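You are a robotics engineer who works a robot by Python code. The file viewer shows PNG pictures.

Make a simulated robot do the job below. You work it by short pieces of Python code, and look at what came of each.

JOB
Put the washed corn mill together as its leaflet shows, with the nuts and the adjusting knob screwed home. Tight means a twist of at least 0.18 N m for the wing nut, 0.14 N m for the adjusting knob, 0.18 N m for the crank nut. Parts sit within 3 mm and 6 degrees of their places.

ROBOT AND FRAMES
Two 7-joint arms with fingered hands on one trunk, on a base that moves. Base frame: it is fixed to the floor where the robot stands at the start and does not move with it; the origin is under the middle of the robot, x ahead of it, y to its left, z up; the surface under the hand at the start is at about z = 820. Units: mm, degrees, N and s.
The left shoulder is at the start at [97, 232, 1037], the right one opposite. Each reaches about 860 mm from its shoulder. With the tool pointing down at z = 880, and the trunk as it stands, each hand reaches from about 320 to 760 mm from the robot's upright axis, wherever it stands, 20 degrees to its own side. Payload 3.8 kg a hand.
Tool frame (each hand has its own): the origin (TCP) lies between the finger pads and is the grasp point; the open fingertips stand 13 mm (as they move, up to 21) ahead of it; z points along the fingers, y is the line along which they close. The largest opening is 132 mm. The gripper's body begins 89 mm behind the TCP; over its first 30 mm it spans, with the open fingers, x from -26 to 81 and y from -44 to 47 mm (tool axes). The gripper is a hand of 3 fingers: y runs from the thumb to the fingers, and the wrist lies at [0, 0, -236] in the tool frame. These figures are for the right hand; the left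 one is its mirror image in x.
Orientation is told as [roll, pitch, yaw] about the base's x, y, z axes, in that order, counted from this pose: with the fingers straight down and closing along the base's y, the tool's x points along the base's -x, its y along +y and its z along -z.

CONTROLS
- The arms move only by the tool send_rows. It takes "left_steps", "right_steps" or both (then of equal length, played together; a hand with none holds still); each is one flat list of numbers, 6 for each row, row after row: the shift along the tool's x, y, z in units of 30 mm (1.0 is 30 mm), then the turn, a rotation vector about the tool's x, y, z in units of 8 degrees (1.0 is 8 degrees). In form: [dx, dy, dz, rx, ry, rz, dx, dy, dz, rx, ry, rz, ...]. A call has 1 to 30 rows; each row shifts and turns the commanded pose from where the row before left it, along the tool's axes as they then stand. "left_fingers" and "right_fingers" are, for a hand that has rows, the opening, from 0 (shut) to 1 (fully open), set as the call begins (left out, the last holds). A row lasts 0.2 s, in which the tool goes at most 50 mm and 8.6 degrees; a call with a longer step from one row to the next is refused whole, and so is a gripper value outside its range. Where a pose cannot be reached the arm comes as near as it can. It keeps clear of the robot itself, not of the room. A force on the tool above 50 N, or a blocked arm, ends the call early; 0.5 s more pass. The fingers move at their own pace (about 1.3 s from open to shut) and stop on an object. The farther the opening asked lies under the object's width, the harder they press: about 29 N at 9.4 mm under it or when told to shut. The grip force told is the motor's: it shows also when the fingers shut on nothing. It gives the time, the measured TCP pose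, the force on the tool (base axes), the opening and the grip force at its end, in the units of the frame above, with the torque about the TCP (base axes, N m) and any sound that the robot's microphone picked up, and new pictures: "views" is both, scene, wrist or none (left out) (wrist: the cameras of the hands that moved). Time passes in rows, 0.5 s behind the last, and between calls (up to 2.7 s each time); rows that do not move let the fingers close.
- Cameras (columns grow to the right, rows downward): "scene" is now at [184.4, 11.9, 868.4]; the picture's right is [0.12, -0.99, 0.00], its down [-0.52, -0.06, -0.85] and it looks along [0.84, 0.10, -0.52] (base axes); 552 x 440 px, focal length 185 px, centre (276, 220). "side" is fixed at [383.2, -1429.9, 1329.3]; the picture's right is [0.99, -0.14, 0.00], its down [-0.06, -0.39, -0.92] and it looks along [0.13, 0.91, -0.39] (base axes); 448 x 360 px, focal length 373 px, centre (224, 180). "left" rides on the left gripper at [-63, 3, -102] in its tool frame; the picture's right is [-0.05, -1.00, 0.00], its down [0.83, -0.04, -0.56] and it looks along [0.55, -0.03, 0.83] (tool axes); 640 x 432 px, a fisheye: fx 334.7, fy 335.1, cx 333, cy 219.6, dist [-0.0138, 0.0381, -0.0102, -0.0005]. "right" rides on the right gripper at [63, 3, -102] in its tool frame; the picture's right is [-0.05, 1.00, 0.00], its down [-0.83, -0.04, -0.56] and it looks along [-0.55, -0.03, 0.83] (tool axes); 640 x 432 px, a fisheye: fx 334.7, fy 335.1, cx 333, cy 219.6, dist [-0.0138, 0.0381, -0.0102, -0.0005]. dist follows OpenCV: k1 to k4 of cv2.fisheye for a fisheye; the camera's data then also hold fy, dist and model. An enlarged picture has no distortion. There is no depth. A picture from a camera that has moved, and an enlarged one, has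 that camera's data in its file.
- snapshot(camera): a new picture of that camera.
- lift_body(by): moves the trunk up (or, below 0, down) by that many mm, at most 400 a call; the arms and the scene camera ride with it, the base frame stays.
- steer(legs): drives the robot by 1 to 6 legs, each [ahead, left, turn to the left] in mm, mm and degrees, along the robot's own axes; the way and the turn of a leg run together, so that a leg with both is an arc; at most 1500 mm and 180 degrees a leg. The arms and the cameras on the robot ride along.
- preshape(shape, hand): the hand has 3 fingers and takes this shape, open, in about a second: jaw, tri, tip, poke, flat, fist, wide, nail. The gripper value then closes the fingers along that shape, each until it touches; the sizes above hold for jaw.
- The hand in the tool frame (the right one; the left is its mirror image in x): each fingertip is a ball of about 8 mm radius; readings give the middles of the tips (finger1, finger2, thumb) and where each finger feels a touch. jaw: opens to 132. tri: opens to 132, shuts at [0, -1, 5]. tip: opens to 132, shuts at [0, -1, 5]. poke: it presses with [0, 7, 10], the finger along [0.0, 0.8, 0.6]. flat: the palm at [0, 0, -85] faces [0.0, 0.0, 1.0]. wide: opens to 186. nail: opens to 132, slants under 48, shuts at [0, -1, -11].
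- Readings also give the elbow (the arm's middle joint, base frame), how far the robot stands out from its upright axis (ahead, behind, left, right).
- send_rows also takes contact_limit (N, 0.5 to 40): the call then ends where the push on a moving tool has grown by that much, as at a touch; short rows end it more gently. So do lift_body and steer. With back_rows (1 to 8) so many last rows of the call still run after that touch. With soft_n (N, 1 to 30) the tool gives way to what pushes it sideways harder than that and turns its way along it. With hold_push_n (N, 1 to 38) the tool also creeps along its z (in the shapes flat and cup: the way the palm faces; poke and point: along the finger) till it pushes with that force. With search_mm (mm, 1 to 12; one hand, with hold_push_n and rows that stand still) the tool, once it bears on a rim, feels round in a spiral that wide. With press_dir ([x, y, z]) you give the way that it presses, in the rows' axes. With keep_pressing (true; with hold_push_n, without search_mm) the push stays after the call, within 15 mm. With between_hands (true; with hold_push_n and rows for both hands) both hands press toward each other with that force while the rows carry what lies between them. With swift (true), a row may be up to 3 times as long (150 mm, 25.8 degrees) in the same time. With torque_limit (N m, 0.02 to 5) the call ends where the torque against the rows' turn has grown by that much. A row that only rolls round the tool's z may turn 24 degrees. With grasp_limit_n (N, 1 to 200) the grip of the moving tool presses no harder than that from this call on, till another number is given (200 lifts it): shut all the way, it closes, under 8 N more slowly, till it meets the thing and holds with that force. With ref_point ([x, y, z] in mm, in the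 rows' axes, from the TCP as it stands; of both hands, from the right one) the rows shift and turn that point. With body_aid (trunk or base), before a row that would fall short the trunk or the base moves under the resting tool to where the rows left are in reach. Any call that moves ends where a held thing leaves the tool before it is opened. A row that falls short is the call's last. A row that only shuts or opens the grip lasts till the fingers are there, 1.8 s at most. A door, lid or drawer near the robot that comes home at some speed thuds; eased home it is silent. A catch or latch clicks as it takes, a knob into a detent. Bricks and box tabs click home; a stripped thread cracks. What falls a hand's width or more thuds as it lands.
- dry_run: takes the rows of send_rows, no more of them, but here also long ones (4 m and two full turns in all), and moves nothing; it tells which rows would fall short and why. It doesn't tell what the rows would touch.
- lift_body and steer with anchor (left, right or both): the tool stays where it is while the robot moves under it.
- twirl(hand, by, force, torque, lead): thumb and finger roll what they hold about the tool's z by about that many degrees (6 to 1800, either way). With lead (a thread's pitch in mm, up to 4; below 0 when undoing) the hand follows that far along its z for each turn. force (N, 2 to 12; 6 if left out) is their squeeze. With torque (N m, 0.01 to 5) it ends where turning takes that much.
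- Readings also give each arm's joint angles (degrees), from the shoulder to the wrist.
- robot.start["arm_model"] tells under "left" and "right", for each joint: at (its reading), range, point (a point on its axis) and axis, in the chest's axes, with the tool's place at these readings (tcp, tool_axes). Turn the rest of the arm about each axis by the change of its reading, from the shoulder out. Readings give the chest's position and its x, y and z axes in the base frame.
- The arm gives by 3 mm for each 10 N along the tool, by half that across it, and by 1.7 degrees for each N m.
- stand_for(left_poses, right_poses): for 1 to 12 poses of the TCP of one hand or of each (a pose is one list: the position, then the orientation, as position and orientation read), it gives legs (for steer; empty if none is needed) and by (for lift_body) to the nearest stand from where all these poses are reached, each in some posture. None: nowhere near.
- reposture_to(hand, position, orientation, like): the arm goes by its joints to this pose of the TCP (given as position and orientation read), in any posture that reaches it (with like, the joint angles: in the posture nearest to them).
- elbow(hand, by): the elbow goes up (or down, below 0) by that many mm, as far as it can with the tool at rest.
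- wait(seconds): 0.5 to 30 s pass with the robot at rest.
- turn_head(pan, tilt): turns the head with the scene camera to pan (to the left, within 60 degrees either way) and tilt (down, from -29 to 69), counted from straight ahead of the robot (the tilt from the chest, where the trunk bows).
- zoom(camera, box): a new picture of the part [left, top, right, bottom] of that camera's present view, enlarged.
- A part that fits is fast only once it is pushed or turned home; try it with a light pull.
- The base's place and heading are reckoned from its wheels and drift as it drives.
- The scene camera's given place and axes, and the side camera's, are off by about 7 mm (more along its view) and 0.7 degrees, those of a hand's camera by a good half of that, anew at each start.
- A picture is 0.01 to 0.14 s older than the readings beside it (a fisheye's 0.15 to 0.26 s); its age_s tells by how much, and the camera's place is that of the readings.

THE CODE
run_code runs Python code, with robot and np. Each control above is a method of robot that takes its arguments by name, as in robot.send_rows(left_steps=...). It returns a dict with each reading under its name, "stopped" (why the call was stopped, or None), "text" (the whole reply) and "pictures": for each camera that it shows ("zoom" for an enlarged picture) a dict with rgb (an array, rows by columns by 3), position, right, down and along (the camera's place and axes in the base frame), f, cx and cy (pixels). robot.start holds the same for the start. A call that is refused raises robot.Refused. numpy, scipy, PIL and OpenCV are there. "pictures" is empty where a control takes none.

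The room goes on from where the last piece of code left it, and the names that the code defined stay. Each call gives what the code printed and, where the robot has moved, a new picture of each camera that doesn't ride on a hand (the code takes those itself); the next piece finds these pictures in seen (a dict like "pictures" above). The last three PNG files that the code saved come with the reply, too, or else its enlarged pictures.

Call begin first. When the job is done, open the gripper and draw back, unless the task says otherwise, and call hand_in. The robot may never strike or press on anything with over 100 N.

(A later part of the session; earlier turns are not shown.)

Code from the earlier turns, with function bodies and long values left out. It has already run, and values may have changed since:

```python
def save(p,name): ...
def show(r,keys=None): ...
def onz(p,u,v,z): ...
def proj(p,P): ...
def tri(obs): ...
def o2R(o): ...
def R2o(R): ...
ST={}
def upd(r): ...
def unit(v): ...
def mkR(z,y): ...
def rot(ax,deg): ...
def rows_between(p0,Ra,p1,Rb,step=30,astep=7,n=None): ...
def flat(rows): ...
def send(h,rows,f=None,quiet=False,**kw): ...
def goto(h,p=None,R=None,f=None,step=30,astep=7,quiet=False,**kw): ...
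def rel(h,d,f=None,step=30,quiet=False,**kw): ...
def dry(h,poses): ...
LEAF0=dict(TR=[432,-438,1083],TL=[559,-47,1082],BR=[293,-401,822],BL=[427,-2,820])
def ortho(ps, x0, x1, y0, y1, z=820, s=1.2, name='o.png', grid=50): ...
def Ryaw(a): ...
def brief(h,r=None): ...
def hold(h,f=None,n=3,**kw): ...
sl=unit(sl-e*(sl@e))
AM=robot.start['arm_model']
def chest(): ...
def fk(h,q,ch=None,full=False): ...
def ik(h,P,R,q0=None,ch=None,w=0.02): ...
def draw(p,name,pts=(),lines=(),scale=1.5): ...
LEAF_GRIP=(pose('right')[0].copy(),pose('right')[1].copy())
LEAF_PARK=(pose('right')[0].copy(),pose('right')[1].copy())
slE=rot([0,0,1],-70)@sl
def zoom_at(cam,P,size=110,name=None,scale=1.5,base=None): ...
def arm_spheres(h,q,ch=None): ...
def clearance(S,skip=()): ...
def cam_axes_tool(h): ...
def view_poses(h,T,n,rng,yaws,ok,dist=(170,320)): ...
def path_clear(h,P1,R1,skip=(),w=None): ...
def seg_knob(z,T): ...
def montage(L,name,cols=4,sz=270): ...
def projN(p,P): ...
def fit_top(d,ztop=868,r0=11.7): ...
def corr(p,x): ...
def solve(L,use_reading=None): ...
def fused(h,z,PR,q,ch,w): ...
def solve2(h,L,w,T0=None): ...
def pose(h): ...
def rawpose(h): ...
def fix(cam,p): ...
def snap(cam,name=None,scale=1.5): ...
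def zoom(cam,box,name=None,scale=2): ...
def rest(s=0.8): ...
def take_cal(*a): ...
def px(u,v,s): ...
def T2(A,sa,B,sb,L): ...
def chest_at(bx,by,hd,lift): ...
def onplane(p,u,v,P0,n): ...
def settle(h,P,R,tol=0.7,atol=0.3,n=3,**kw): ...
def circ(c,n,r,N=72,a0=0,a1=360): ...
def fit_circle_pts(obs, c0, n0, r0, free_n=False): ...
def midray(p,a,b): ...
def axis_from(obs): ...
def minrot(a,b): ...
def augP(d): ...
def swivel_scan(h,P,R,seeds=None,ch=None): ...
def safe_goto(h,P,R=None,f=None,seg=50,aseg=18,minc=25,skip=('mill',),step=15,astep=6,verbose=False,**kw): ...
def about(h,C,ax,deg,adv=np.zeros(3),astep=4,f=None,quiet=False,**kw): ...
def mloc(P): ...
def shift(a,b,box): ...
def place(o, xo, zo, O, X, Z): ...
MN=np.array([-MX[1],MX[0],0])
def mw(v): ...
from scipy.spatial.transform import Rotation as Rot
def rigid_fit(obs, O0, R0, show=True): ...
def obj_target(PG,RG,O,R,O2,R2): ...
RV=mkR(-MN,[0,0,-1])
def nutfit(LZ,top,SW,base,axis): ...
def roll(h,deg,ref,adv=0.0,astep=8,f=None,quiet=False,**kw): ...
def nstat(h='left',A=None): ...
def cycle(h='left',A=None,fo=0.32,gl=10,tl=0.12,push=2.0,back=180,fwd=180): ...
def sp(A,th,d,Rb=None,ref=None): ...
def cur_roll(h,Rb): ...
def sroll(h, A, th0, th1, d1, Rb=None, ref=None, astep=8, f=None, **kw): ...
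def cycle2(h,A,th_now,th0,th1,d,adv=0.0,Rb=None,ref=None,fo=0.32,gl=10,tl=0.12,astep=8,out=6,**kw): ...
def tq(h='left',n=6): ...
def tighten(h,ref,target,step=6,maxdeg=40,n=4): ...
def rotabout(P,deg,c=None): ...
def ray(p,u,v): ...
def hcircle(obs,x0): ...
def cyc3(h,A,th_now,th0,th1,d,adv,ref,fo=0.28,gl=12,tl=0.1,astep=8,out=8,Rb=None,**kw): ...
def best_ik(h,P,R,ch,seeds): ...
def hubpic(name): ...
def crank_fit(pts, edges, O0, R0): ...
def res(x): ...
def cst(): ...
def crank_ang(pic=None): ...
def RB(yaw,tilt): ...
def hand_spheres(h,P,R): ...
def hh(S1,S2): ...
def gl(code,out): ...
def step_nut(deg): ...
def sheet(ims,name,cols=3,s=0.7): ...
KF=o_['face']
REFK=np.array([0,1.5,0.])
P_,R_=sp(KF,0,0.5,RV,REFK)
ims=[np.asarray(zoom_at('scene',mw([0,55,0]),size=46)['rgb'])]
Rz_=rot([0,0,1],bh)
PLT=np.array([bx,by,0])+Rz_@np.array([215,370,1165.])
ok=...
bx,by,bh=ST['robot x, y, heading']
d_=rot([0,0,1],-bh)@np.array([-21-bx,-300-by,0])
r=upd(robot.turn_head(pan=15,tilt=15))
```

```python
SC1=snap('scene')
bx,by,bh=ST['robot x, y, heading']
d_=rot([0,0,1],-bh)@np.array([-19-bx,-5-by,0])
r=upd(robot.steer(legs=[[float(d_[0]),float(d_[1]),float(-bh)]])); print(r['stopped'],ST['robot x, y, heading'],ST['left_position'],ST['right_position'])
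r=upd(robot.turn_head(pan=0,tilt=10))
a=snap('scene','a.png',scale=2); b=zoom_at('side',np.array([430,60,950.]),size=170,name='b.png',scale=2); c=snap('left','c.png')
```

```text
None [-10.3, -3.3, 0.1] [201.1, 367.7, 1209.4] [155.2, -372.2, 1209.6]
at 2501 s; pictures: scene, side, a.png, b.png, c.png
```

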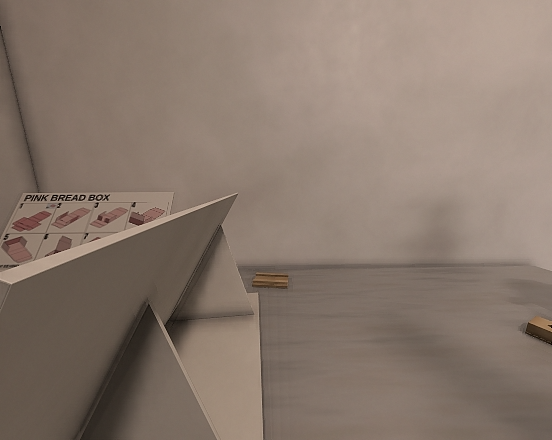

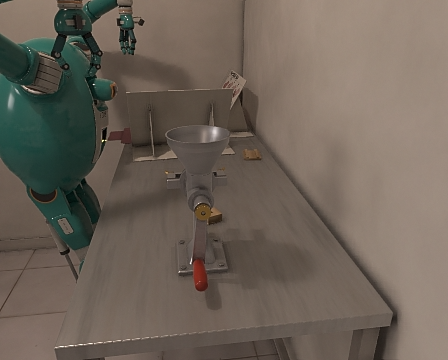

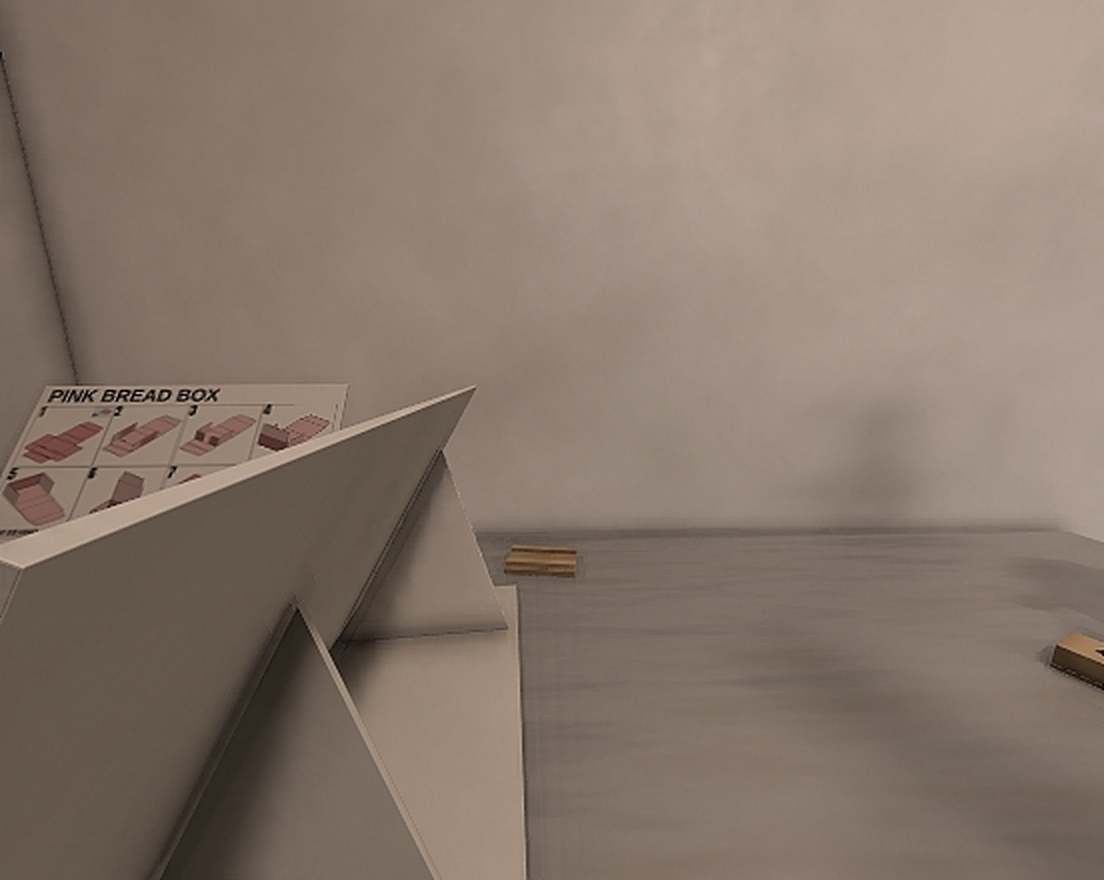

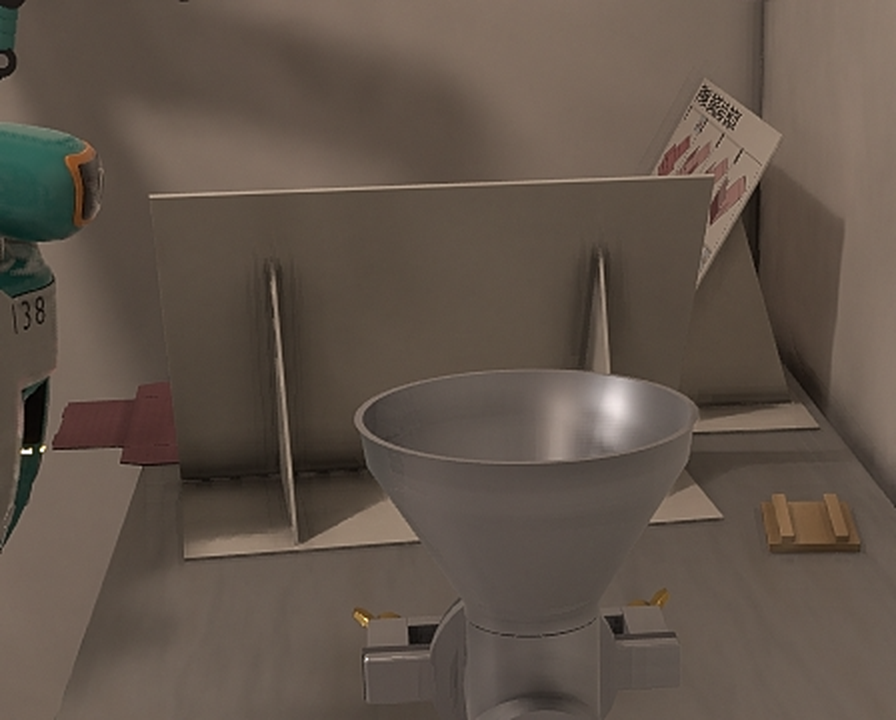

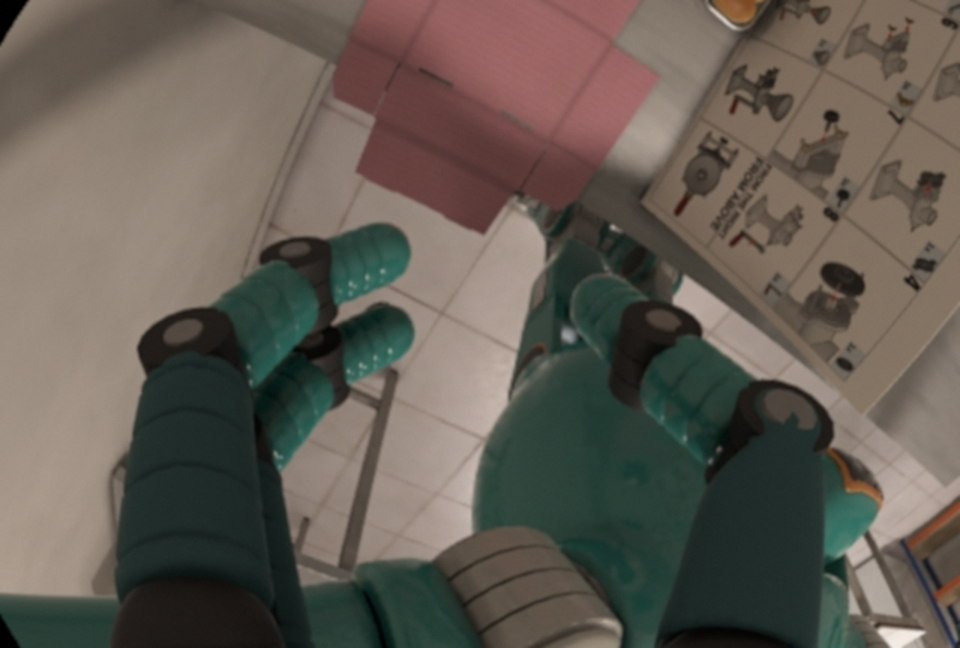

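```python
o_=T2(a,2,c,1.5,{'near':((14,566),(866,412))})
for z_ in (1083,1086): print(onz(a,*px(474,387,2),z_))
o2_=T2(a,2,b,2,{'near':((14,566),(151,196)),'far':((474,387),(712,176))})
r=upd(robot.steer(legs=[[-12,0,0]])); print(r['stopped'],ST['robot x, y, heading'],ST['right_joint angles'])
PP,RP=LEAF_PARK
r=dry('right',[((300,-250,1200),Ryaw(60)),(PP-slE*70,RP),(PP,RP)])
for P_ in (PP-slE*70,PP):
  for q0_ in (ST['right_joint angles'],[60,20,-40,90,100,-60,-60]):
    q_,e_=ik('right',P_,RP,q0_); print(q_.round(),round(e_,2),fk('right',q_,None,True)[2][3].round())
```

```text
near [ 217.07   40.78 1083.25] [1.46, 1.46]
[ 643.13   92.71 1083.  ]
[ 554.41   73.76 1086.  ]
near [ 218.73   45.79 1081.39] [0.32, 0.32]
far [ 637.89   91.26 1081.13] [2.07, 2.07]
None [-23.2, -3.8, 0.4] [78.3, 133.9, -31.7, 129.6, 141.1, -105.5, 0.2]
every row is in reach
right fingertips at the last pose, as now bent (base frame): [[439.0, 41.0, 1058.0], [422.0, 48.0, 1043.0], [430.0, 94.0, 1078.0]]
[  67.   12.  -28.  125.   26. -115.  169.] 0.01 [ 288. -233. 1041.]
[ 118.   50.  -86.  127.   57.  -66. -141.] 0.0 [ 275. -339. 1345.]
[ 167.   10. -147.  119.  164.   15.  156.] 26.42 [ 119.  -91. 1477.]
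[ 115.   40.  -92.  124.   47.  -68. -132.] 0.0 [ 300. -293. 1317.]
at 2503 s; pictures: scene, side
```

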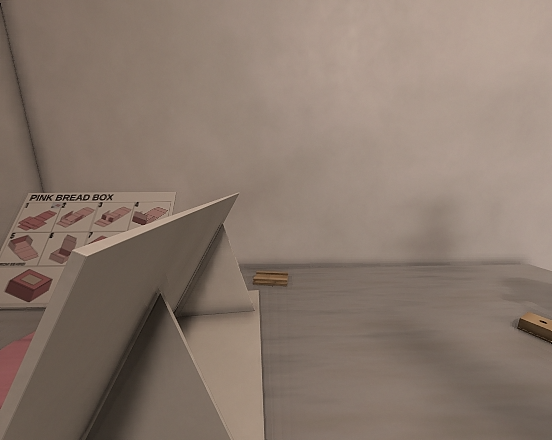

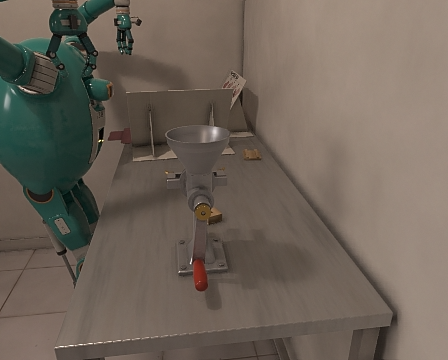

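```python
Pg_,Rg_=LEAF_GRIP
RL=rot([0,0,1],-63.5)@Rg_; slL=unit(rot([0,0,1],-63.5)@sl); TM=np.array([428.7,67,1083.]); PL=TM+18*slL; print(PL,slL)
WL=[((280,-300,1215),Ryaw(0)),((370,-150,1200),Ryaw(70)),((420,-10,1180),rot([0,0,1],-25)@RL),(PL-slL*70,RL)]
r=dry('right',WL+[(PL,RL)])
ok=True
for P_,R_ in WL:
    if ok: ok=safe_goto('right',P_,R_,verbose=True,minc=30,aseg=22)
rest(0.8); a=snap('right','a.png'); b=snap('scene','b.png',scale=2)
```

```text
[ 427.67   75.67 1067.26] [-0.06  0.48 -0.87]
every row is in reach
right fingertips at the last pose, as now bent (base frame): [[443.0, 52.0, 1059.0], [425.0, 57.0, 1044.0], [427.0, 103.0, 1079.0]]
[  75.  120.  -24.  127.  138. -109.   -2.] [-30.1, -533.5, 1331.1] (400.0, 'hopper') 1.5
[  81.  104.  -26.  124.  134. -115.   -5.] [48.7, -542.4, 1301.3] (324.4, 'hopper') 1.7
[  91.   96.  -38.  120.  128. -115.  -16.] [92.5, -529.3, 1306.3] (291.3, 'hopper') 0.9
[  98.   90.  -46.  116.  125. -115.  -30.] [129.0, -515.9, 1310.6] (271.5, 'hopper') 1.0
right: p=[ 278.8 -299.5 1215.2] o=[ 0.1  0.2 -0.1] F=[ 0.  -0.1  0.1] T=[-0.03  0.    0.02] w=40.1 g=0.1 q=[  98   90  -46  116  125 -115  -30] | stops so far: 2
   elbow [129.0, -515.9, 1310.6] (271.5, 'hopper')
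[ 108.   84.  -58.  114.  124. -111.  -45.] [156.5, -493.1, 1329.2] (269.4, 'hopper') 1.5
[ 110.   76.  -61.  110.  122. -109.  -59.] [190.7, -467.4, 1332.3] (266.1, 'hopper') 2.0
[ 112.   69.  -64.  105.  120. -108.  -75.] [219.4, -438.8, 1334.8] (272.1, 'hopper') 2.1
[ 114.   62.  -67.  100.  118. -106.  -92.] [243.5, -401.1, 1345.9] (287.2, 'hopper') 1.4
right: p=[ 369.9 -150.1 1201.8] o=[ 0.   0.2 70.1] F=[ 0.4 -0.4 -0.3] T=[ 0.    0.01 -0.01] w=40.1 g=0.0 q=[ 114   62  -67  100  118 -106  -92] | stops so far: 2
   elbow [243.5, -401.1, 1345.9] (287.2, 'hopper')
[ 119.   58.  -71.  105.  110. -102. -100.] [249.2, -379.8, 1364.0] (313.2, 'hopper') 1.3
[ 121.   55.  -72.  110.  101.  -99. -108.] [251.0, -361.9, 1369.1] (323.5, 'leaf2') 1.5
[ 121.   52.  -73.  116.   90.  -96. -115.] [259.3, -345.4, 1369.6] (296.5, 'leaf2') 3.1
[ 121.   50.  -74.  121.   79.  -93. -124.] [265.4, -333.3, 1368.4] (271.5, 'leaf2') 1.6
[ 121.   49.  -78.  126.   66.  -87. -132.] [267.1, -329.6, 1361.4] (249.5, 'leaf2') 1.5
right: p=[ 420.8  -10.2 1179.2] o=[-37.3  38.4 136.1] F=[0.8 0.3 0.1] T=[-0.01 -0.04  0.  ] w=40.1 g=0.0 q=[ 121   49  -78  126   66  -87 -132] | stops so far: 2
   elbow [267.1, -329.6, 1361.4] (249.5, 'leaf2')
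[ 116.   50.  -79.  128.   60.  -76. -140.] [274.6, -340.9, 1339.4] (237.9, 'leaf2') 1.6
[ 111.   51.  -80.  126.   56.  -64. -151.] [278.4, -359.5, 1314.3] (227.4, 'leaf2') 2.2
right: p=[ 433.    41.2 1130.8] o=[-38.4  38.3 160.7] F=[ 0.6  0.9 -0.6] T=[ 0.01 -0.01  0.  ] w=40.1 g=0.0 q=[ 111   51  -80  126   56  -64 -151] | stops so far: 2
   elbow [278.4, -359.5, 1314.3] (227.4, 'leaf2')
at 2520 s; pictures: scene, side, a.png, b.png
```

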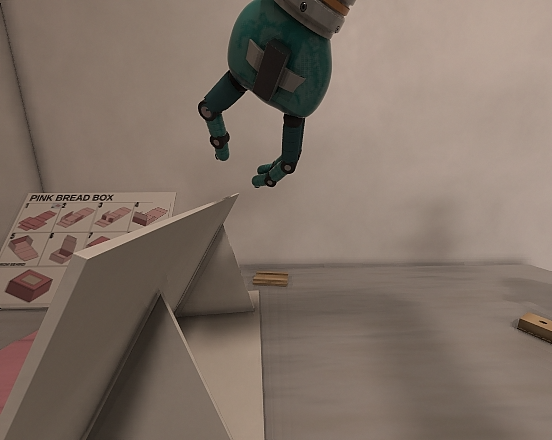

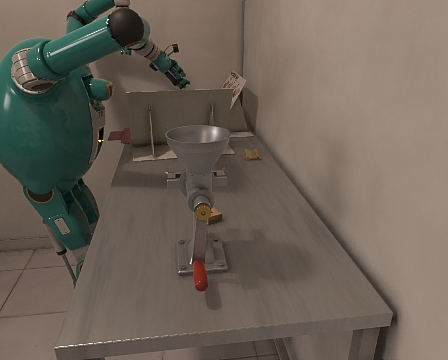

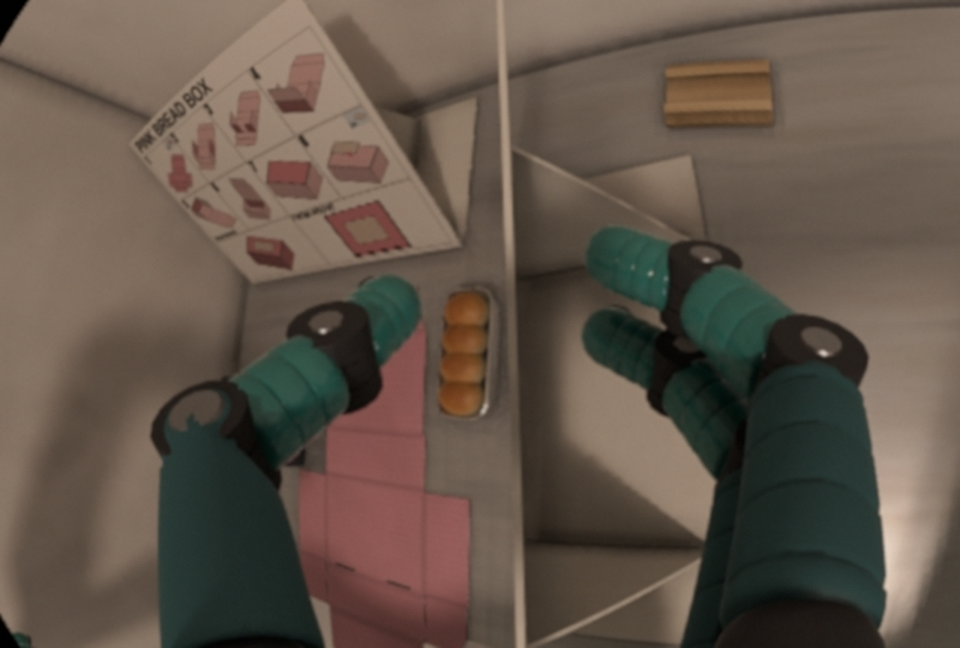

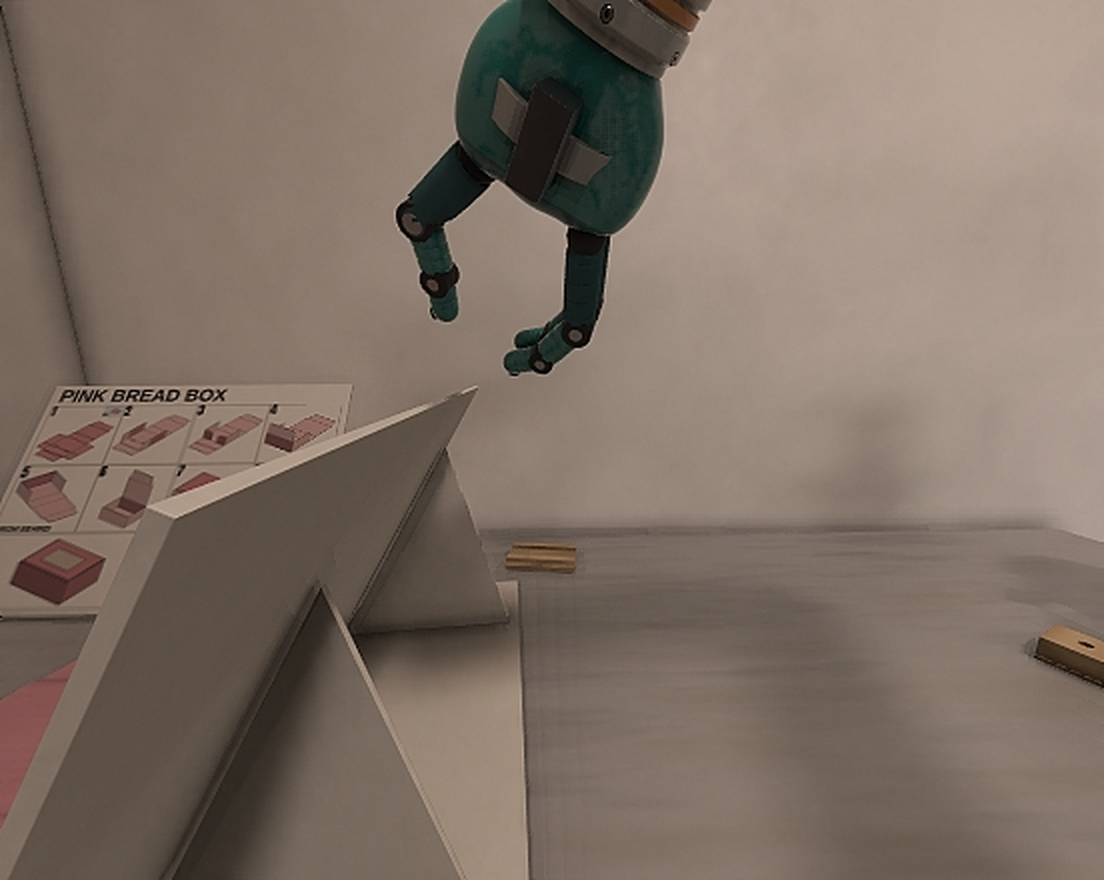

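```python
P_,R_=pose('right')
for uv in [(505,150),(511,300),(516,450),(520,620)]:
    W_=onz(a,*px(*uv,1.5),1083); print(W_.round(1),(RL.T@(W_-PL)).round(1))
off=np.mean([(RL.T@(onz(a,*px(*uv,1.5),1083)-PL))[1] for uv in [(511,300),(516,450)]]); print(off)
PL2=PL+RL[:,1]*off
PATH=[((430,45),-65),((435,-130),-65),((450,-170),-48),((470,-200),-30),((487,-225),-8),((487,-238),6)]
PATHP=[(np.array([x_,y_,PL2[2]+1.5]),rot([0,0,1],a_)@Rg_) for (x_,y_),a_ in PATH]
r=dry('right',[(PL2,RL)]+PATHP)
q_=ST['right_joint angles']
for P_,R_ in [(PL2,RL)]+PATHP:
    q_,e_=ik('right',P_,R_,q_); print(q_.round(),round(e_,1),fk('right',q_,None,True)[2][3].round(),clearance(arm_spheres('right',q_),skip=('leaf','leaf2')))
```

```text
[ 506.7   74.8 1083. ] [68.7  1.2 42.1]
[ 446.5   67.8 1083. ] [25.7  1.3 -0.7]
[ 395.3   61.9 1083. ] [-10.8   1.2 -37. ]
[ 335.    55.2 1083. ] [-53.9   0.9 -79.7]
1.2634630623953151
right hand would fall short: row 4, 5, 6, 7 (row 4: joint 3, 7 at its end (1 is at the shoulder); short by 3.0 mm and 2.0 degrees; another posture of the arm reaches the last pose; with body_aid the robot looks for a place from which the rows are in reach)
right fingertips at the last pose, as now bent (base frame): [[516.0, -231.0, 1060.0], [505.0, -246.0, 1045.0], [463.0, -228.0, 1080.0]]
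[ 117.   42.  -96.  124.   45.  -58. -135.] 0.0 [ 291. -298. 1331.] (345.7, 'hopper')
[ 121.   46. -102.  127.   44.  -55. -131.] 0.0 [ 277. -315. 1353.] (346.8, 'hopper')
[ 124.   79. -118.  138.   39.  -37. -146.] 0.0 [ 171. -470. 1350.] (286.5, 'hopper')
[ 141.   80. -147.  126.   49.   -1. -172.] 3.3 [ 140. -468. 1384.] (289.5, 'hopper')
[ 117.   86. -119.  107.  -20.   31. -121.] 0.0 [ 147. -501. 1321.] (222.2, 'hopper')
[  94.   78.  -92.   81.  -22.   65. -136.] 0.0 [ 195. -489. 1264.] (176.5, 'hopper')
[  85.   69.  -76.   65.  -31.   86. -143.] 0.0 [ 229. -467. 1225.] (168.9, 'hopper')
at 2520 s; pictures: scene, side
```

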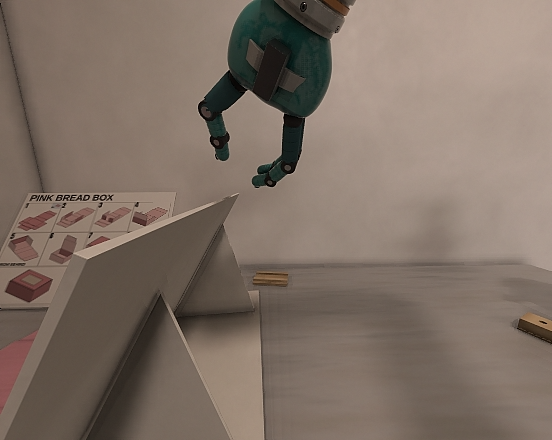

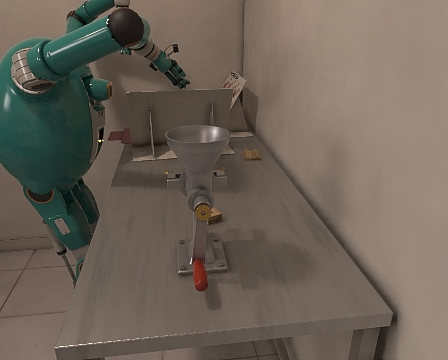

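```python
for t_ in (15,30,45,60):
    Ry_=rot([0,1,0],t_)
    if (RL@Ry_)[:,2]@slL < RL[:,2]@slL and t_<50: Ry_=rot([0,1,0],-t_)
    if t_==15: sgn=1 if (RL@rot([0,1,0],15))[:,2]@slL>RL[:,2]@slL else -1
    Ry_=rot([0,1,0],sgn*t_)
    print('--- tilt',t_,(RL@Ry_)[:,2].round(2))
    r=dry('right',[(PL2-slL*70,RL@Ry_),(PL2,RL@Ry_)]+[(P_,R_@Ry_) for P_,R_ in PATHP]+[(PATHP[-1][0]-sl*70,PATHP[-1][1]@Ry_)])
    q_=ST['right_joint angles']
    for P_,R_ in [(PL2,RL)]+PATHP:
        q_,e_=ik('right',P_,R_@Ry_,q_); print('   ',q_.round(),round(e_,1),fk('right',q_,None,True)[2][3].round(),clearance(arm_spheres('right',q_),skip=('leaf','leaf2')))
```

```text
--- tilt 15 [ 0.45  0.47 -0.76]
right hand would fall short: row 4, 5, 6, 7, 8, 9 (row 4: joint 3, 7 at its end (1 is at the shoulder); short by 12.0 mm and 1.0 degrees; another posture of the arm reaches the last pose; with body_aid the robot looks for a place from which the rows are in reach)
right fingertips at the last pose, as now bent (base frame): [[547.0, -241.0, 1119.0], [537.0, -260.0, 1108.0], [494.0, -239.0, 1141.0]]
    [ 123.   45. -101.  115.   73.  -39. -157.] 0.0 [ 273. -307. 1363.] (359.8, 'hopper')
    [ 132.   47. -112.  118.   72.  -30. -152.] 0.0 [ 249. -311. 1398.] (384.0, 'hopper')
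    [ 149.   66. -147.  127.   76.   -9. -172.] 5.2 [ 161. -403. 1433.] (359.1, 'hopper')
    [ 141.   75. -147.  125.   52.   -1. -172.] 43.6 [ 156. -450. 1393.] (299.1, 'hopper')
    [ 120.   77. -120.   96.  -24.   50. -114.] 0.0 [ 183. -469. 1337.] (242.6, 'hopper')
    [ 102.   69.  -97.   72.  -29.   78. -132.] 0.0 [ 231. -451. 1281.] (213.6, 'hopper')
    [  97.   62.  -89.   58.  -34.   94. -143.] 0.0 [ 259. -425. 1258.] (213.5, 'hopper')
--- tilt 30 [ 0.2   0.49 -0.85]
right hand would fall short: row 9 (row 9: joint 3, 6 at its end (1 is at the shoulder); short by 13.0 mm and 0.0 degrees; the last pose is in reach with the trunk moved by -50.0 mm; with body_aid the robot looks for a place from which the rows are in reach)
right fingertips at the last pose, as now bent (base frame): [[545.0, -241.0, 1116.0], [538.0, -263.0, 1110.0], [494.0, -240.0, 1141.0]]
    [ 121.   45.  -99.  111.   90.  -38. -172.] 24.1 [ 277. -313. 1354.] (349.2, 'hopper')
    [ 122.   50. -102.  114.   90.  -36. -172.] 24.4 [ 266. -334. 1361.] (339.5, 'hopper')
    [ 148.   64. -147.  127.   78.   -8. -172.] 46.8 [ 169. -393. 1435.] (363.7, 'hopper')
    [ 141.   71. -147.  125.   54.   -2. -172.] 84.2 [ 169. -433. 1400.] (310.3, 'hopper')
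    [ 120.   67. -120.   82.  -24.   67. -112.] 0.0 [ 223. -426. 1344.] (272.1, 'hopper')
    [ 107.   59. -104.   60.  -33.   91. -131.] 0.0 [ 265. -399. 1294.] (252.0, 'hopper')
    [ 106.   53. -102.   49.  -36.  102. -146.] 0.0 [ 284. -373. 1282.] (255.4, 'wall')
--- tilt 45 [-0.06  0.47 -0.88]
right hand would fall short: row 9 (row 9: joint 6 at its end (1 is at the shoulder); short by 42.0 mm and 0.0 degrees; no clear posture reaches the last pose from here; it does with the base 100.0 mm ahead and 0.0 to the left; it does with the tool turned by [13.0, -25.0, -10.0] degrees about the base axes; with body_aid the robot looks for a place from which the rows are in reach)
right fingertips at the last pose, as now bent (base frame): [[544.0, -241.0, 1113.0], [539.0, -265.0, 1113.0], [493.0, -241.0, 1141.0]]
    [ 105.   44.  -78.  108.   90.  -56. -172.] 62.2 [ 302. -326. 1281.] (296.1, 'hopper')
    [ 104.   48.  -77.  110.   90.  -58. -172.] 62.5 [ 295. -349. 1278.] (275.9, 'hopper')
    [ 147.   62. -147.  127.   80.   -7. -172.] 88.6 [ 176. -384. 1435.] (366.4, 'hopper')
    [ 141.   67. -147.  125.   57.   -3. -172.] 124.9 [ 179. -416. 1408.] (323.6, 'hopper')
    [ 119.   55. -121.   67.  -24.   85. -114.] 0.0 [ 263. -371. 1337.] (287.0, 'wall')
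    [ 111.   46. -113.   47.  -34.  103. -135.] 0.0 [ 294. -335. 1297.] (246.3, 'wall')
    [ 110.   42. -113.   41.  -39.  109. -150.] 0.0 [ 302. -315. 1290.] (237.0, 'wall')
--- tilt 60 [-0.31  0.43 -0.85]
right hand would fall short: row 10 (row 10: joint 3, 6 at its end (1 is at the shoulder); short by 60.0 mm and 0.0 degrees; no clear posture reaches the last pose from here; it does with the base 100.0 mm ahead and 0.0 to the left; it does with the tool turned by [16.0, -25.0, -5.0] degrees about the base axes; with body_aid the robot looks for a place from which the rows are in reach)
right fingertips at the last pose, as now bent (base frame): [[542.0, -243.0, 1110.0], [540.0, -266.0, 1115.0], [493.0, -242.0, 1141.0]]
    [  87.   32.  -51.   98.   90.  -84. -172.] 94.3 [ 318. -297. 1176.] (257.5, 'mill2')
    [  84.   34.  -46.  100.   90.  -89. -172.] 93.6 [ 314. -313. 1162.] (238.5, 'mill2')
    [  67.   39.  -18.  105.   94. -115. -172.] 120.8 [ 278. -376. 1097.] (165.3, 'mill2')
    [  68.   44.  -21.  106.   98. -115. -172.] 178.6 [ 272. -397. 1115.] (159.3, 'mill2')
    [  71.   47.  -25.  107.  100. -115. -172.] 239.7 [ 271. -407. 1133.] (162.4, 'mill2')
    [  77.   51.  -36.  114.   99. -115. -172.] 308.0 [ 276. -408. 1169.] (181.8, 'mill2')
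    [ 112.   31. -125.   32.  -40.  115. -157.] 0.0 [ 313. -257. 1282.] (226.1, 'wall')
at 2520 s; pictures: scene, side
```

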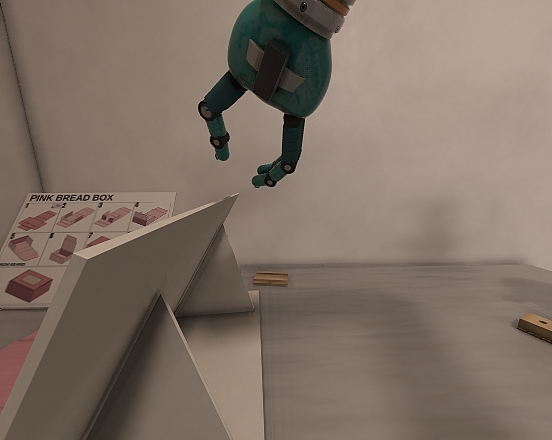

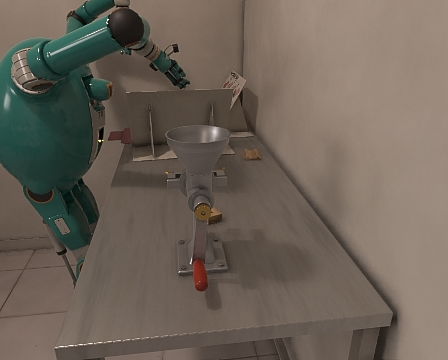

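```python
def interp(W,n=6):
    out=[W[0]]
    for (pa,Ra),(pb,Rb) in zip(W[:-1],W[1:]):
        rv_=Rot.from_matrix(Ra.T@Rb).as_rotvec()
        for i in range(1,n+1): out.append((pa+(pb-pa)*i/n,Ra@Rot.from_rotvec(rv_*i/n).as_matrix()))
    return out
rg_=np.array(AM['right']['range']); rng=np.random.default_rng(0)
FULL=interp([(PL2-slL*70,RL),(PL2,RL)]+PATHP+[(PATHP[-1][0]-sl*70,PATHP[-1][1])],3)
sols=[]
for k in range(40):
    q_=rg_[:,0]+rng.random(7)*(rg_[:,1]-rg_[:,0]); q_,e_=ik('right',*FULL[0],q_)
    if e_>0.5 or any(np.abs(q_-s_).max()<20 for s_ in sols): continue
    sols.append(q_); qs=[q_]; em=0
    for P_,R_ in FULL[1:]:
        q_,e_=ik('right',P_,R_,q_); qs.append(q_); em=max(em,e_)
    qs=np.array(qs); print(qs[0].round(),qs[-4].round(),'err',round(em,1),'maxstep',np.abs(np.diff(qs,axis=0)).max().round(),'margin',np.minimum(qs-rg_[:,0],rg_[:,1]-qs).min().round(),'elbow0',fk('right',qs[0],None,True)[2][3].round())
```

```text
[  90.   43.  -56.  125. -128.   82.   15.] [  75.   65.  -55.   65.  -43.   91. -136.] err 0.0 maxstep 18.0 margin 6.0 elbow0 [ 305. -348. 1208.]
[ 110.   51.  -79.  126. -124.   65.   28.] [  75.   65.  -55.   65.  -43.   91. -136.] err 0.0 maxstep 18.0 margin 6.0 elbow0 [ 282. -355. 1310.]
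[  64.   10.  -24.  124.   27. -112.  161.] [ 70.  62. -43.  65. 129. -95.  48.] err 0.0 maxstep 12.0 margin 3.0 elbow0 [ 278. -227. 1028.]
[ 103.   49.  -72.  125.   55.  -70. -156.] [  77.   66.  -60.   65.  -40.   90. -137.] err 3.3 maxstep 88.0 margin 0.0 elbow0 [ 291. -356. 1281.]
[ 136.   49. -109.  125. -125.   44.   46.] [  75.   65.  -55.   65.  -43.   91. -136.] err 0.0 maxstep 18.0 margin 6.0 elbow0 [ 230. -316. 1419.]
at 2520 s; pictures: none, as the robot has not moved
```

```python
qA=np.array([108,72,-72,108,50,-18,-145.]); PA,RA=fk('right',qA); print(PA.round(),RA[:,2].round(2))
qB=qA.copy(); qB[4]-=180; qB[5]*=-1; qB[6]+=180; print(fk('right',qB)[0].round())
SL_=hand_spheres('left',*pose('left'))
for t_ in np.linspace(0,1,7):
    q_=qA+(qB-qA)*t_; P_,R_=fk('right',q_); S_=hand_spheres('right',P_,R_); print(P_.round(),clearance(S_),hh(S_,SL_))
UPP=(PL2-slL*130,RL)
q_=ST['right_joint angles']
for P_,R_ in interp([pose('right'),UPP,(PA,RA)],4):
    q_,e_=ik('right',P_,R_,q_); print(P_.round(),q_.round(),round(e_,1),clearance(hand_spheres('right',P_,R_)))
r=dry('right',[UPP,(PA,RA)])
```

```text
[ 538.  -36. 1376.] [0.7  0.72 0.01]
[ 538.  -36. 1376.]
[ 538.  -36. 1376.] (243.4, 'wall') 461.4
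[ 524.  -27. 1412.] (257.7, 'wall') 451.9
[ 500.  -12. 1423.] (282.1, 'wall') 426.2
[ 483.    0. 1410.] (279.7, 'leaf2') 406.7
[ 486.    2. 1385.] (261.0, 'leaf2') 409.2
[ 508.  -12. 1369.] (253.4, 'leaf2') 433.5
[ 538.  -36. 1376.] (243.6, 'wall') 461.2
[ 431.   41. 1130.] [ 123.   52.  -94.  126.   56.  -54. -143.] 0.0 (21.1, 'leaf2')
[ 432.   34. 1143.] [ 131.   53. -101.  126.   59.  -48. -142.] 0.0 (35.2, 'leaf2')
[ 433.   27. 1155.] [ 134.   55. -103.  126.   62.  -46. -143.] 0.0 (49.5, 'leaf2')
[ 434.   19. 1168.] [ 136.   56. -104.  125.   65.  -45. -147.] 0.0 (63.9, 'leaf2')
[ 435.   12. 1180.] [ 137.   58. -104.  125.   69.  -44. -150.] 0.0 (78.3, 'leaf2')
[ 461.   -0. 1229.] [ 137.   65. -105.  123.   63.  -34. -148.] 0.0 (128.4, 'leaf2')
[ 487.  -12. 1278.] [ 137.   70. -106.  119.   56.  -24. -142.] 0.0 (178.8, 'leaf2')
[ 512.  -24. 1327.] [ 132.   73. -102.  114.   43.  -17. -130.] 0.0 (228.4, 'leaf2')
[ 538.  -36. 1376.] [ 121.   73.  -90.  108.   29.  -12. -118.] 0.0 (243.4, 'wall')
every row is in reach
right fingertips at the last pose, as now bent (base frame): [[559.0, -46.0, 1358.0], [544.0, -32.0, 1346.0], [532.0, -21.0, 1402.0]]
at 2520 s; pictures: scene, side
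```

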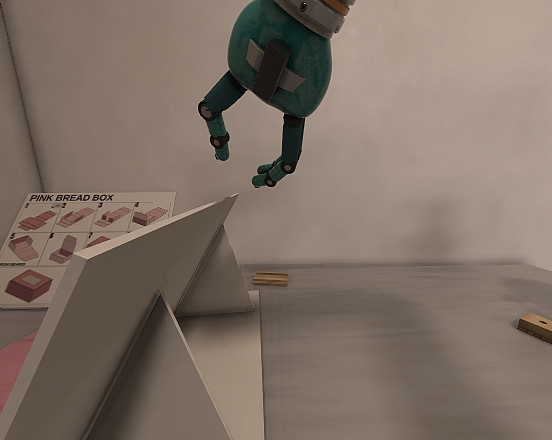

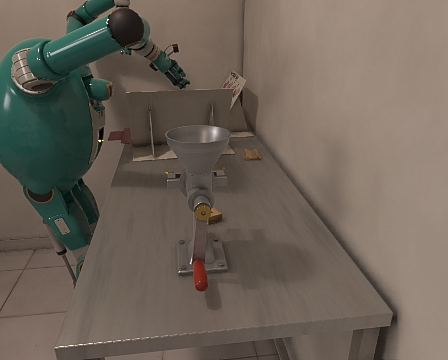

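```python
ok=safe_goto('right',*UPP,minc=30)
if ok: ok=safe_goto('right',PA,RA,minc=30,verbose=True)
if ok:
    P_,R_=pose('right'); q_=np.array(ST['right_joint angles'])
    qB=q_.copy()
    if q_[5]<0: qB[4]-=180; qB[5]*=-1; qB[6]+=180
    qB,e_=ik('right',P_,R_,qB); print(qB.round(),e_)
    r=upd(robot.reposture_to(hand='right',position=[float(x) for x in P_],orientation=[float(x) for x in R2o(R_)],like=[float(x) for x in qB])); brief('right',r)
    r=dry('right',[UPP,(PL2,RL)]+PATHP+[(PATHP[-1][0]-sl*70,PATHP[-1][1])])
```

```text
right: p=[ 436.7   12.4 1181.6] o=[-37.1  38.5 161.4] F=[ 0.   0.3 -0.7] T=[-0.07 -0.04  0.03] w=40.1 g=0.0 q=[ 115   58  -77  125   67  -63 -159] | stops so far: 2
   elbow [256.7, -384.1, 1342.2] (278.0, 'leaf2')
[ 112.   64.  -73.  123.   66.  -55. -161.] [244.4, -411.1, 1333.7] (274.2, 'hopper') 0.7
[ 109.   67.  -70.  121.   64.  -47. -161.] [231.2, -433.4, 1325.0] (259.6, 'hopper') 1.0
[ 106.   70.  -67.  117.   62.  -38. -161.] [226.9, -443.7, 1307.7] (247.8, 'hopper') 2.3
[ 102.   71.  -64.  113.   60.  -30. -159.] [222.9, -454.1, 1299.8] (238.4, 'hopper') 1.4
[  99.   70.  -60.  108.   57.  -23. -156.] [227.0, -452.0, 1291.1] (229.1, 'hopper') 1.6
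right: p=[ 539.3  -36.1 1374.6] o=[-90.2  27.4 136.1] F=[ 0.7 -0.3  0. ] T=[ 0.01 -0.04  0.02] w=40.1 g=0.0 q=[  99   70  -60  108   57  -23 -156] | stops so far: 2
   elbow [227.0, -452.0, 1291.1] (229.1, 'hopper')
[  96.   68.  -55.  108. -121.   26.   20.] 0.0008696013527257846
right: p=[ 538.7  -37.  1373.8] o=[-89.9  27.5 136.2] F=[0.2 0.3 0. ] T=[0.01 0.   0.  ] w=40.1 g=0.1 q=[ 101   70  -62  108 -123   22   24] | stops so far: 2
every row is in reach
right fingertips at the last pose, as now bent (base frame): [[547.0, -243.0, 1120.0], [536.0, -257.0, 1105.0], [493.0, -239.0, 1140.0]]
at 2533 s; pictures: scene, side
```

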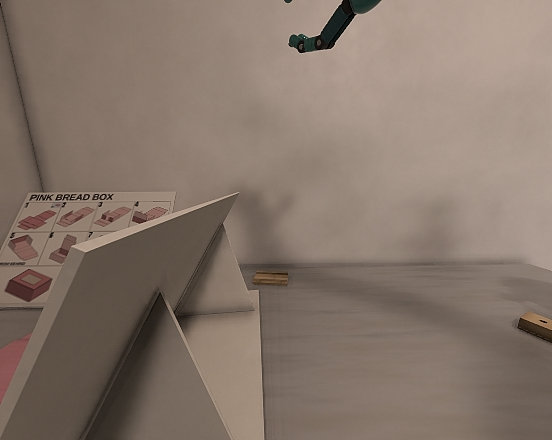

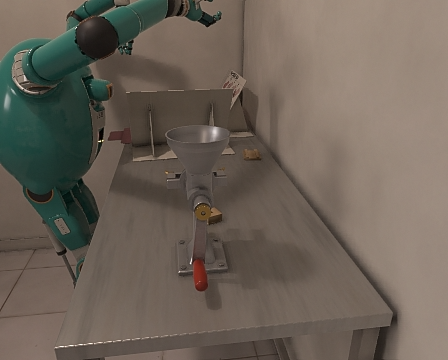

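```python
ok=safe_goto('right',*UPP,minc=30)
if ok: ok=safe_goto('right',PL2-slL*50,RL,minc=30,step=10)
rest(0.5); settle('right',PL2-slL*50,RL)
r=goto('right',PL2,RL,step=4,contact_limit=3); rest(0.5); settle('right',PL2,RL)
r=dry('right',PATHP+[(PATHP[-1][0]-sl*70,PATHP[-1][1])])
a=snap('right','a.png'); b=zoom_at('scene',PL2,size=120,name='b.png')
```

```text
right: p=[ 435.7   13.4 1180.7] o=[-37.8  38.6 160.8] F=[-0.6  0.3  0.2] T=[-0.01  0.02 -0.06] w=40.1 g=0.0 q=[ 116   58  -77  125 -114   62   22] | stops so far: 2
   elbow [256.6, -383.1, 1340.4] (278.0, 'leaf2')
right: p=[ 428.9   50.7 1111.5] o=[-37.5  38.2 161.3] F=[ 0.2 -0.6  0.2] T=[-0.01  0.   -0.01] w=40.1 g=0.1 q=[ 110   49  -81  126 -127   64   32] | stops so far: 2
   elbow [290.8, -344.8, 1303.4] (209.8, 'leaf2')
err [ 0.65 -0.5  -0.26] [ 0.13  0.14 -0.28]
right: p=[ 427.6   74.5 1065.3] o=[-37.8  38.7 160.8] F=[-0.3 -0.9 -0.1] T=[-0.01  0.02  0.02] w=40.1 g=0.0 q=[ 106   41  -84  124 -136   67   37] | stops so far: 2
err [ 1.5  -0.44 -0.12] [ 0.17 -0.29  0.25]
every row is in reach
right fingertips at the last pose, as now bent (base frame): [[546.0, -245.0, 1121.0], [535.0, -259.0, 1106.0], [492.0, -241.0, 1141.0]]
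at 2549 s; pictures: scene, side, a.png, b.png
```

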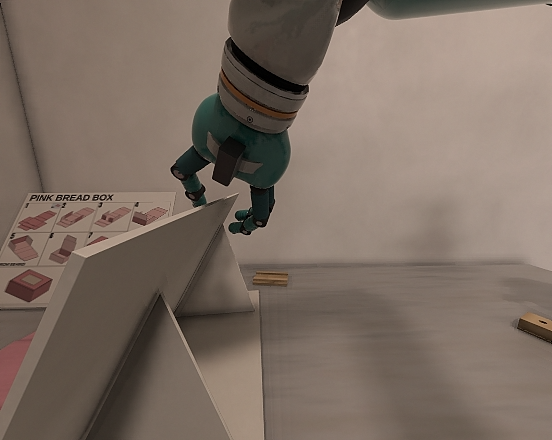

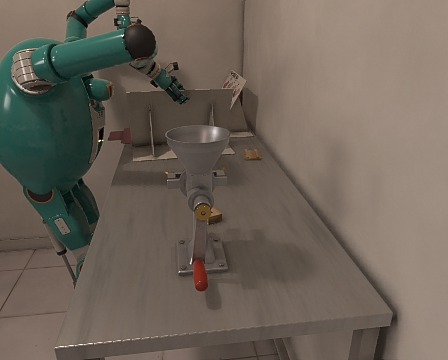

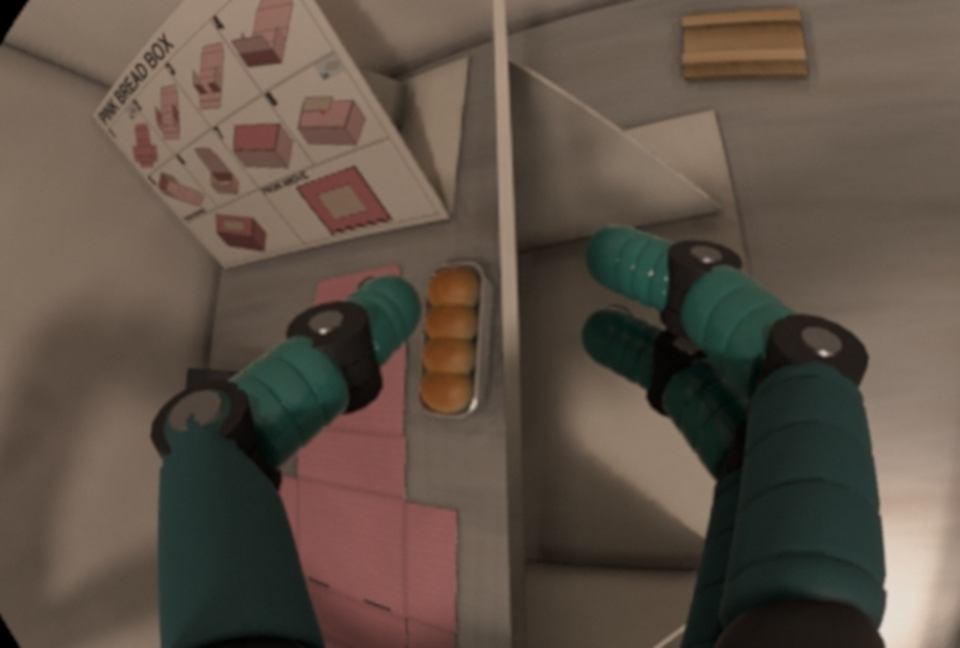

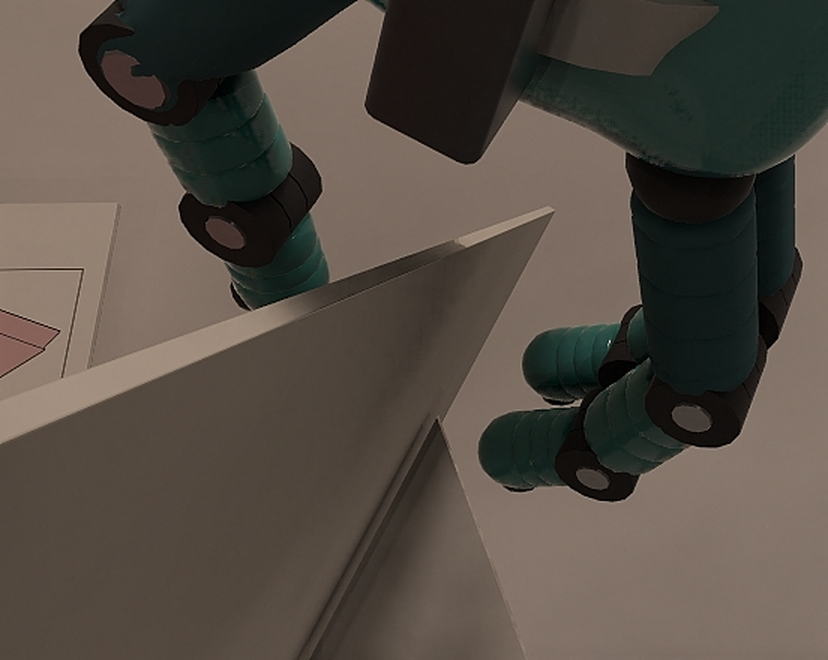

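```python
rel('right',RL[:,1]*1.5,quiet=True)
hold('right',f=0.12,n=3,quiet=True); hold('right',f=0.06,n=3,quiet=True); r=hold('right',f=0.0,n=5,grasp_limit_n=200); rest(0.6); print(ST['right_mean force'],ST['right_ft_torque'])
r=rel('right',[0,0,1.5],quiet=True); rest(0.5); print(ST['right_mean force'])
P0_,R0_=pose('right'); print(P0_)
zL=P0_[2]
def leg(x_,y_,a_):
    r=goto('right',(x_,y_,zL),rot([0,0,1],a_)@Rg_,step=5,astep=1.5,contact_limit=8); rest(0.5); print('   F',ST['right_mean force'],'elbow',ST['right_elbow'],clearance(arm_spheres('right',ST['right_joint angles']),skip=('leaf','leaf2')),r.get('heard')); return r
r=leg(427,40,-64)
if not r['stopped']: r=leg(428,-40,-64)
a=snap('right','a.png'); b=zoom_at('side',np.array([430,-30,950.]),size=190,name='b.png',scale=2)
```

```text
right: p=[ 428.9   74.2 1066.1] o=[-37.7  38.5 161.3] F=[0.1 0.6 0.1] T=[-0.04  0.02  0.  ] w=4.0 g=28.4 q=[ 106   42  -84  124 -136   66   36] | right_touch: [[11.5, 2.9, 3.4], [-11.4, 2.7, 4.5], [-0.3, -0.1, 2.4]] | stops so far: 2
[0.0, 0.35, 0.25] [-0.05, 0.06, -0.02]
[-0.09, -0.24, -1.08]
[ 429.38   72.76 1067.21]
right: p=[ 427.4   38.5 1067.4] o=[-37.6  38.6 160.9] F=[-0.2 -0.3 -1.1] T=[-0.04 -0.03  0.01] w=4.1 g=28.4 q=[ 105   48  -85  129 -136   65   36] | right_touch: [[12.8, 2.7, 4.7], [-10.5, 3.2, 3.1], [0.3, 0.1, 1.8]] | stops so far: 2
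   F [0.15, 0.33, -0.92] elbow [295.5, -347.3, 1281.6] (277.2, 'hopper') None
right: p=[ 425.9  -38.2 1066.2] o=[-37.2  38.  160.4] F=[-0.3  0.3 -0.9] T=[-0.01 -0.01  0.  ] w=4.0 g=29.5 q=[ 103   64  -86  136 -135   58   31] | right_touch: [[12.8, 3.4, 3.5], [-11.4, 3.4, 3.5], [0.7, 0.0, 2.1]] | stops so far: 2
   F [-0.35, -0.35, -0.91] elbow [253.4, -423.4, 1288.0] (232.1, 'hopper') None
at 2563 s; pictures: scene, side, a.png, b.png
```

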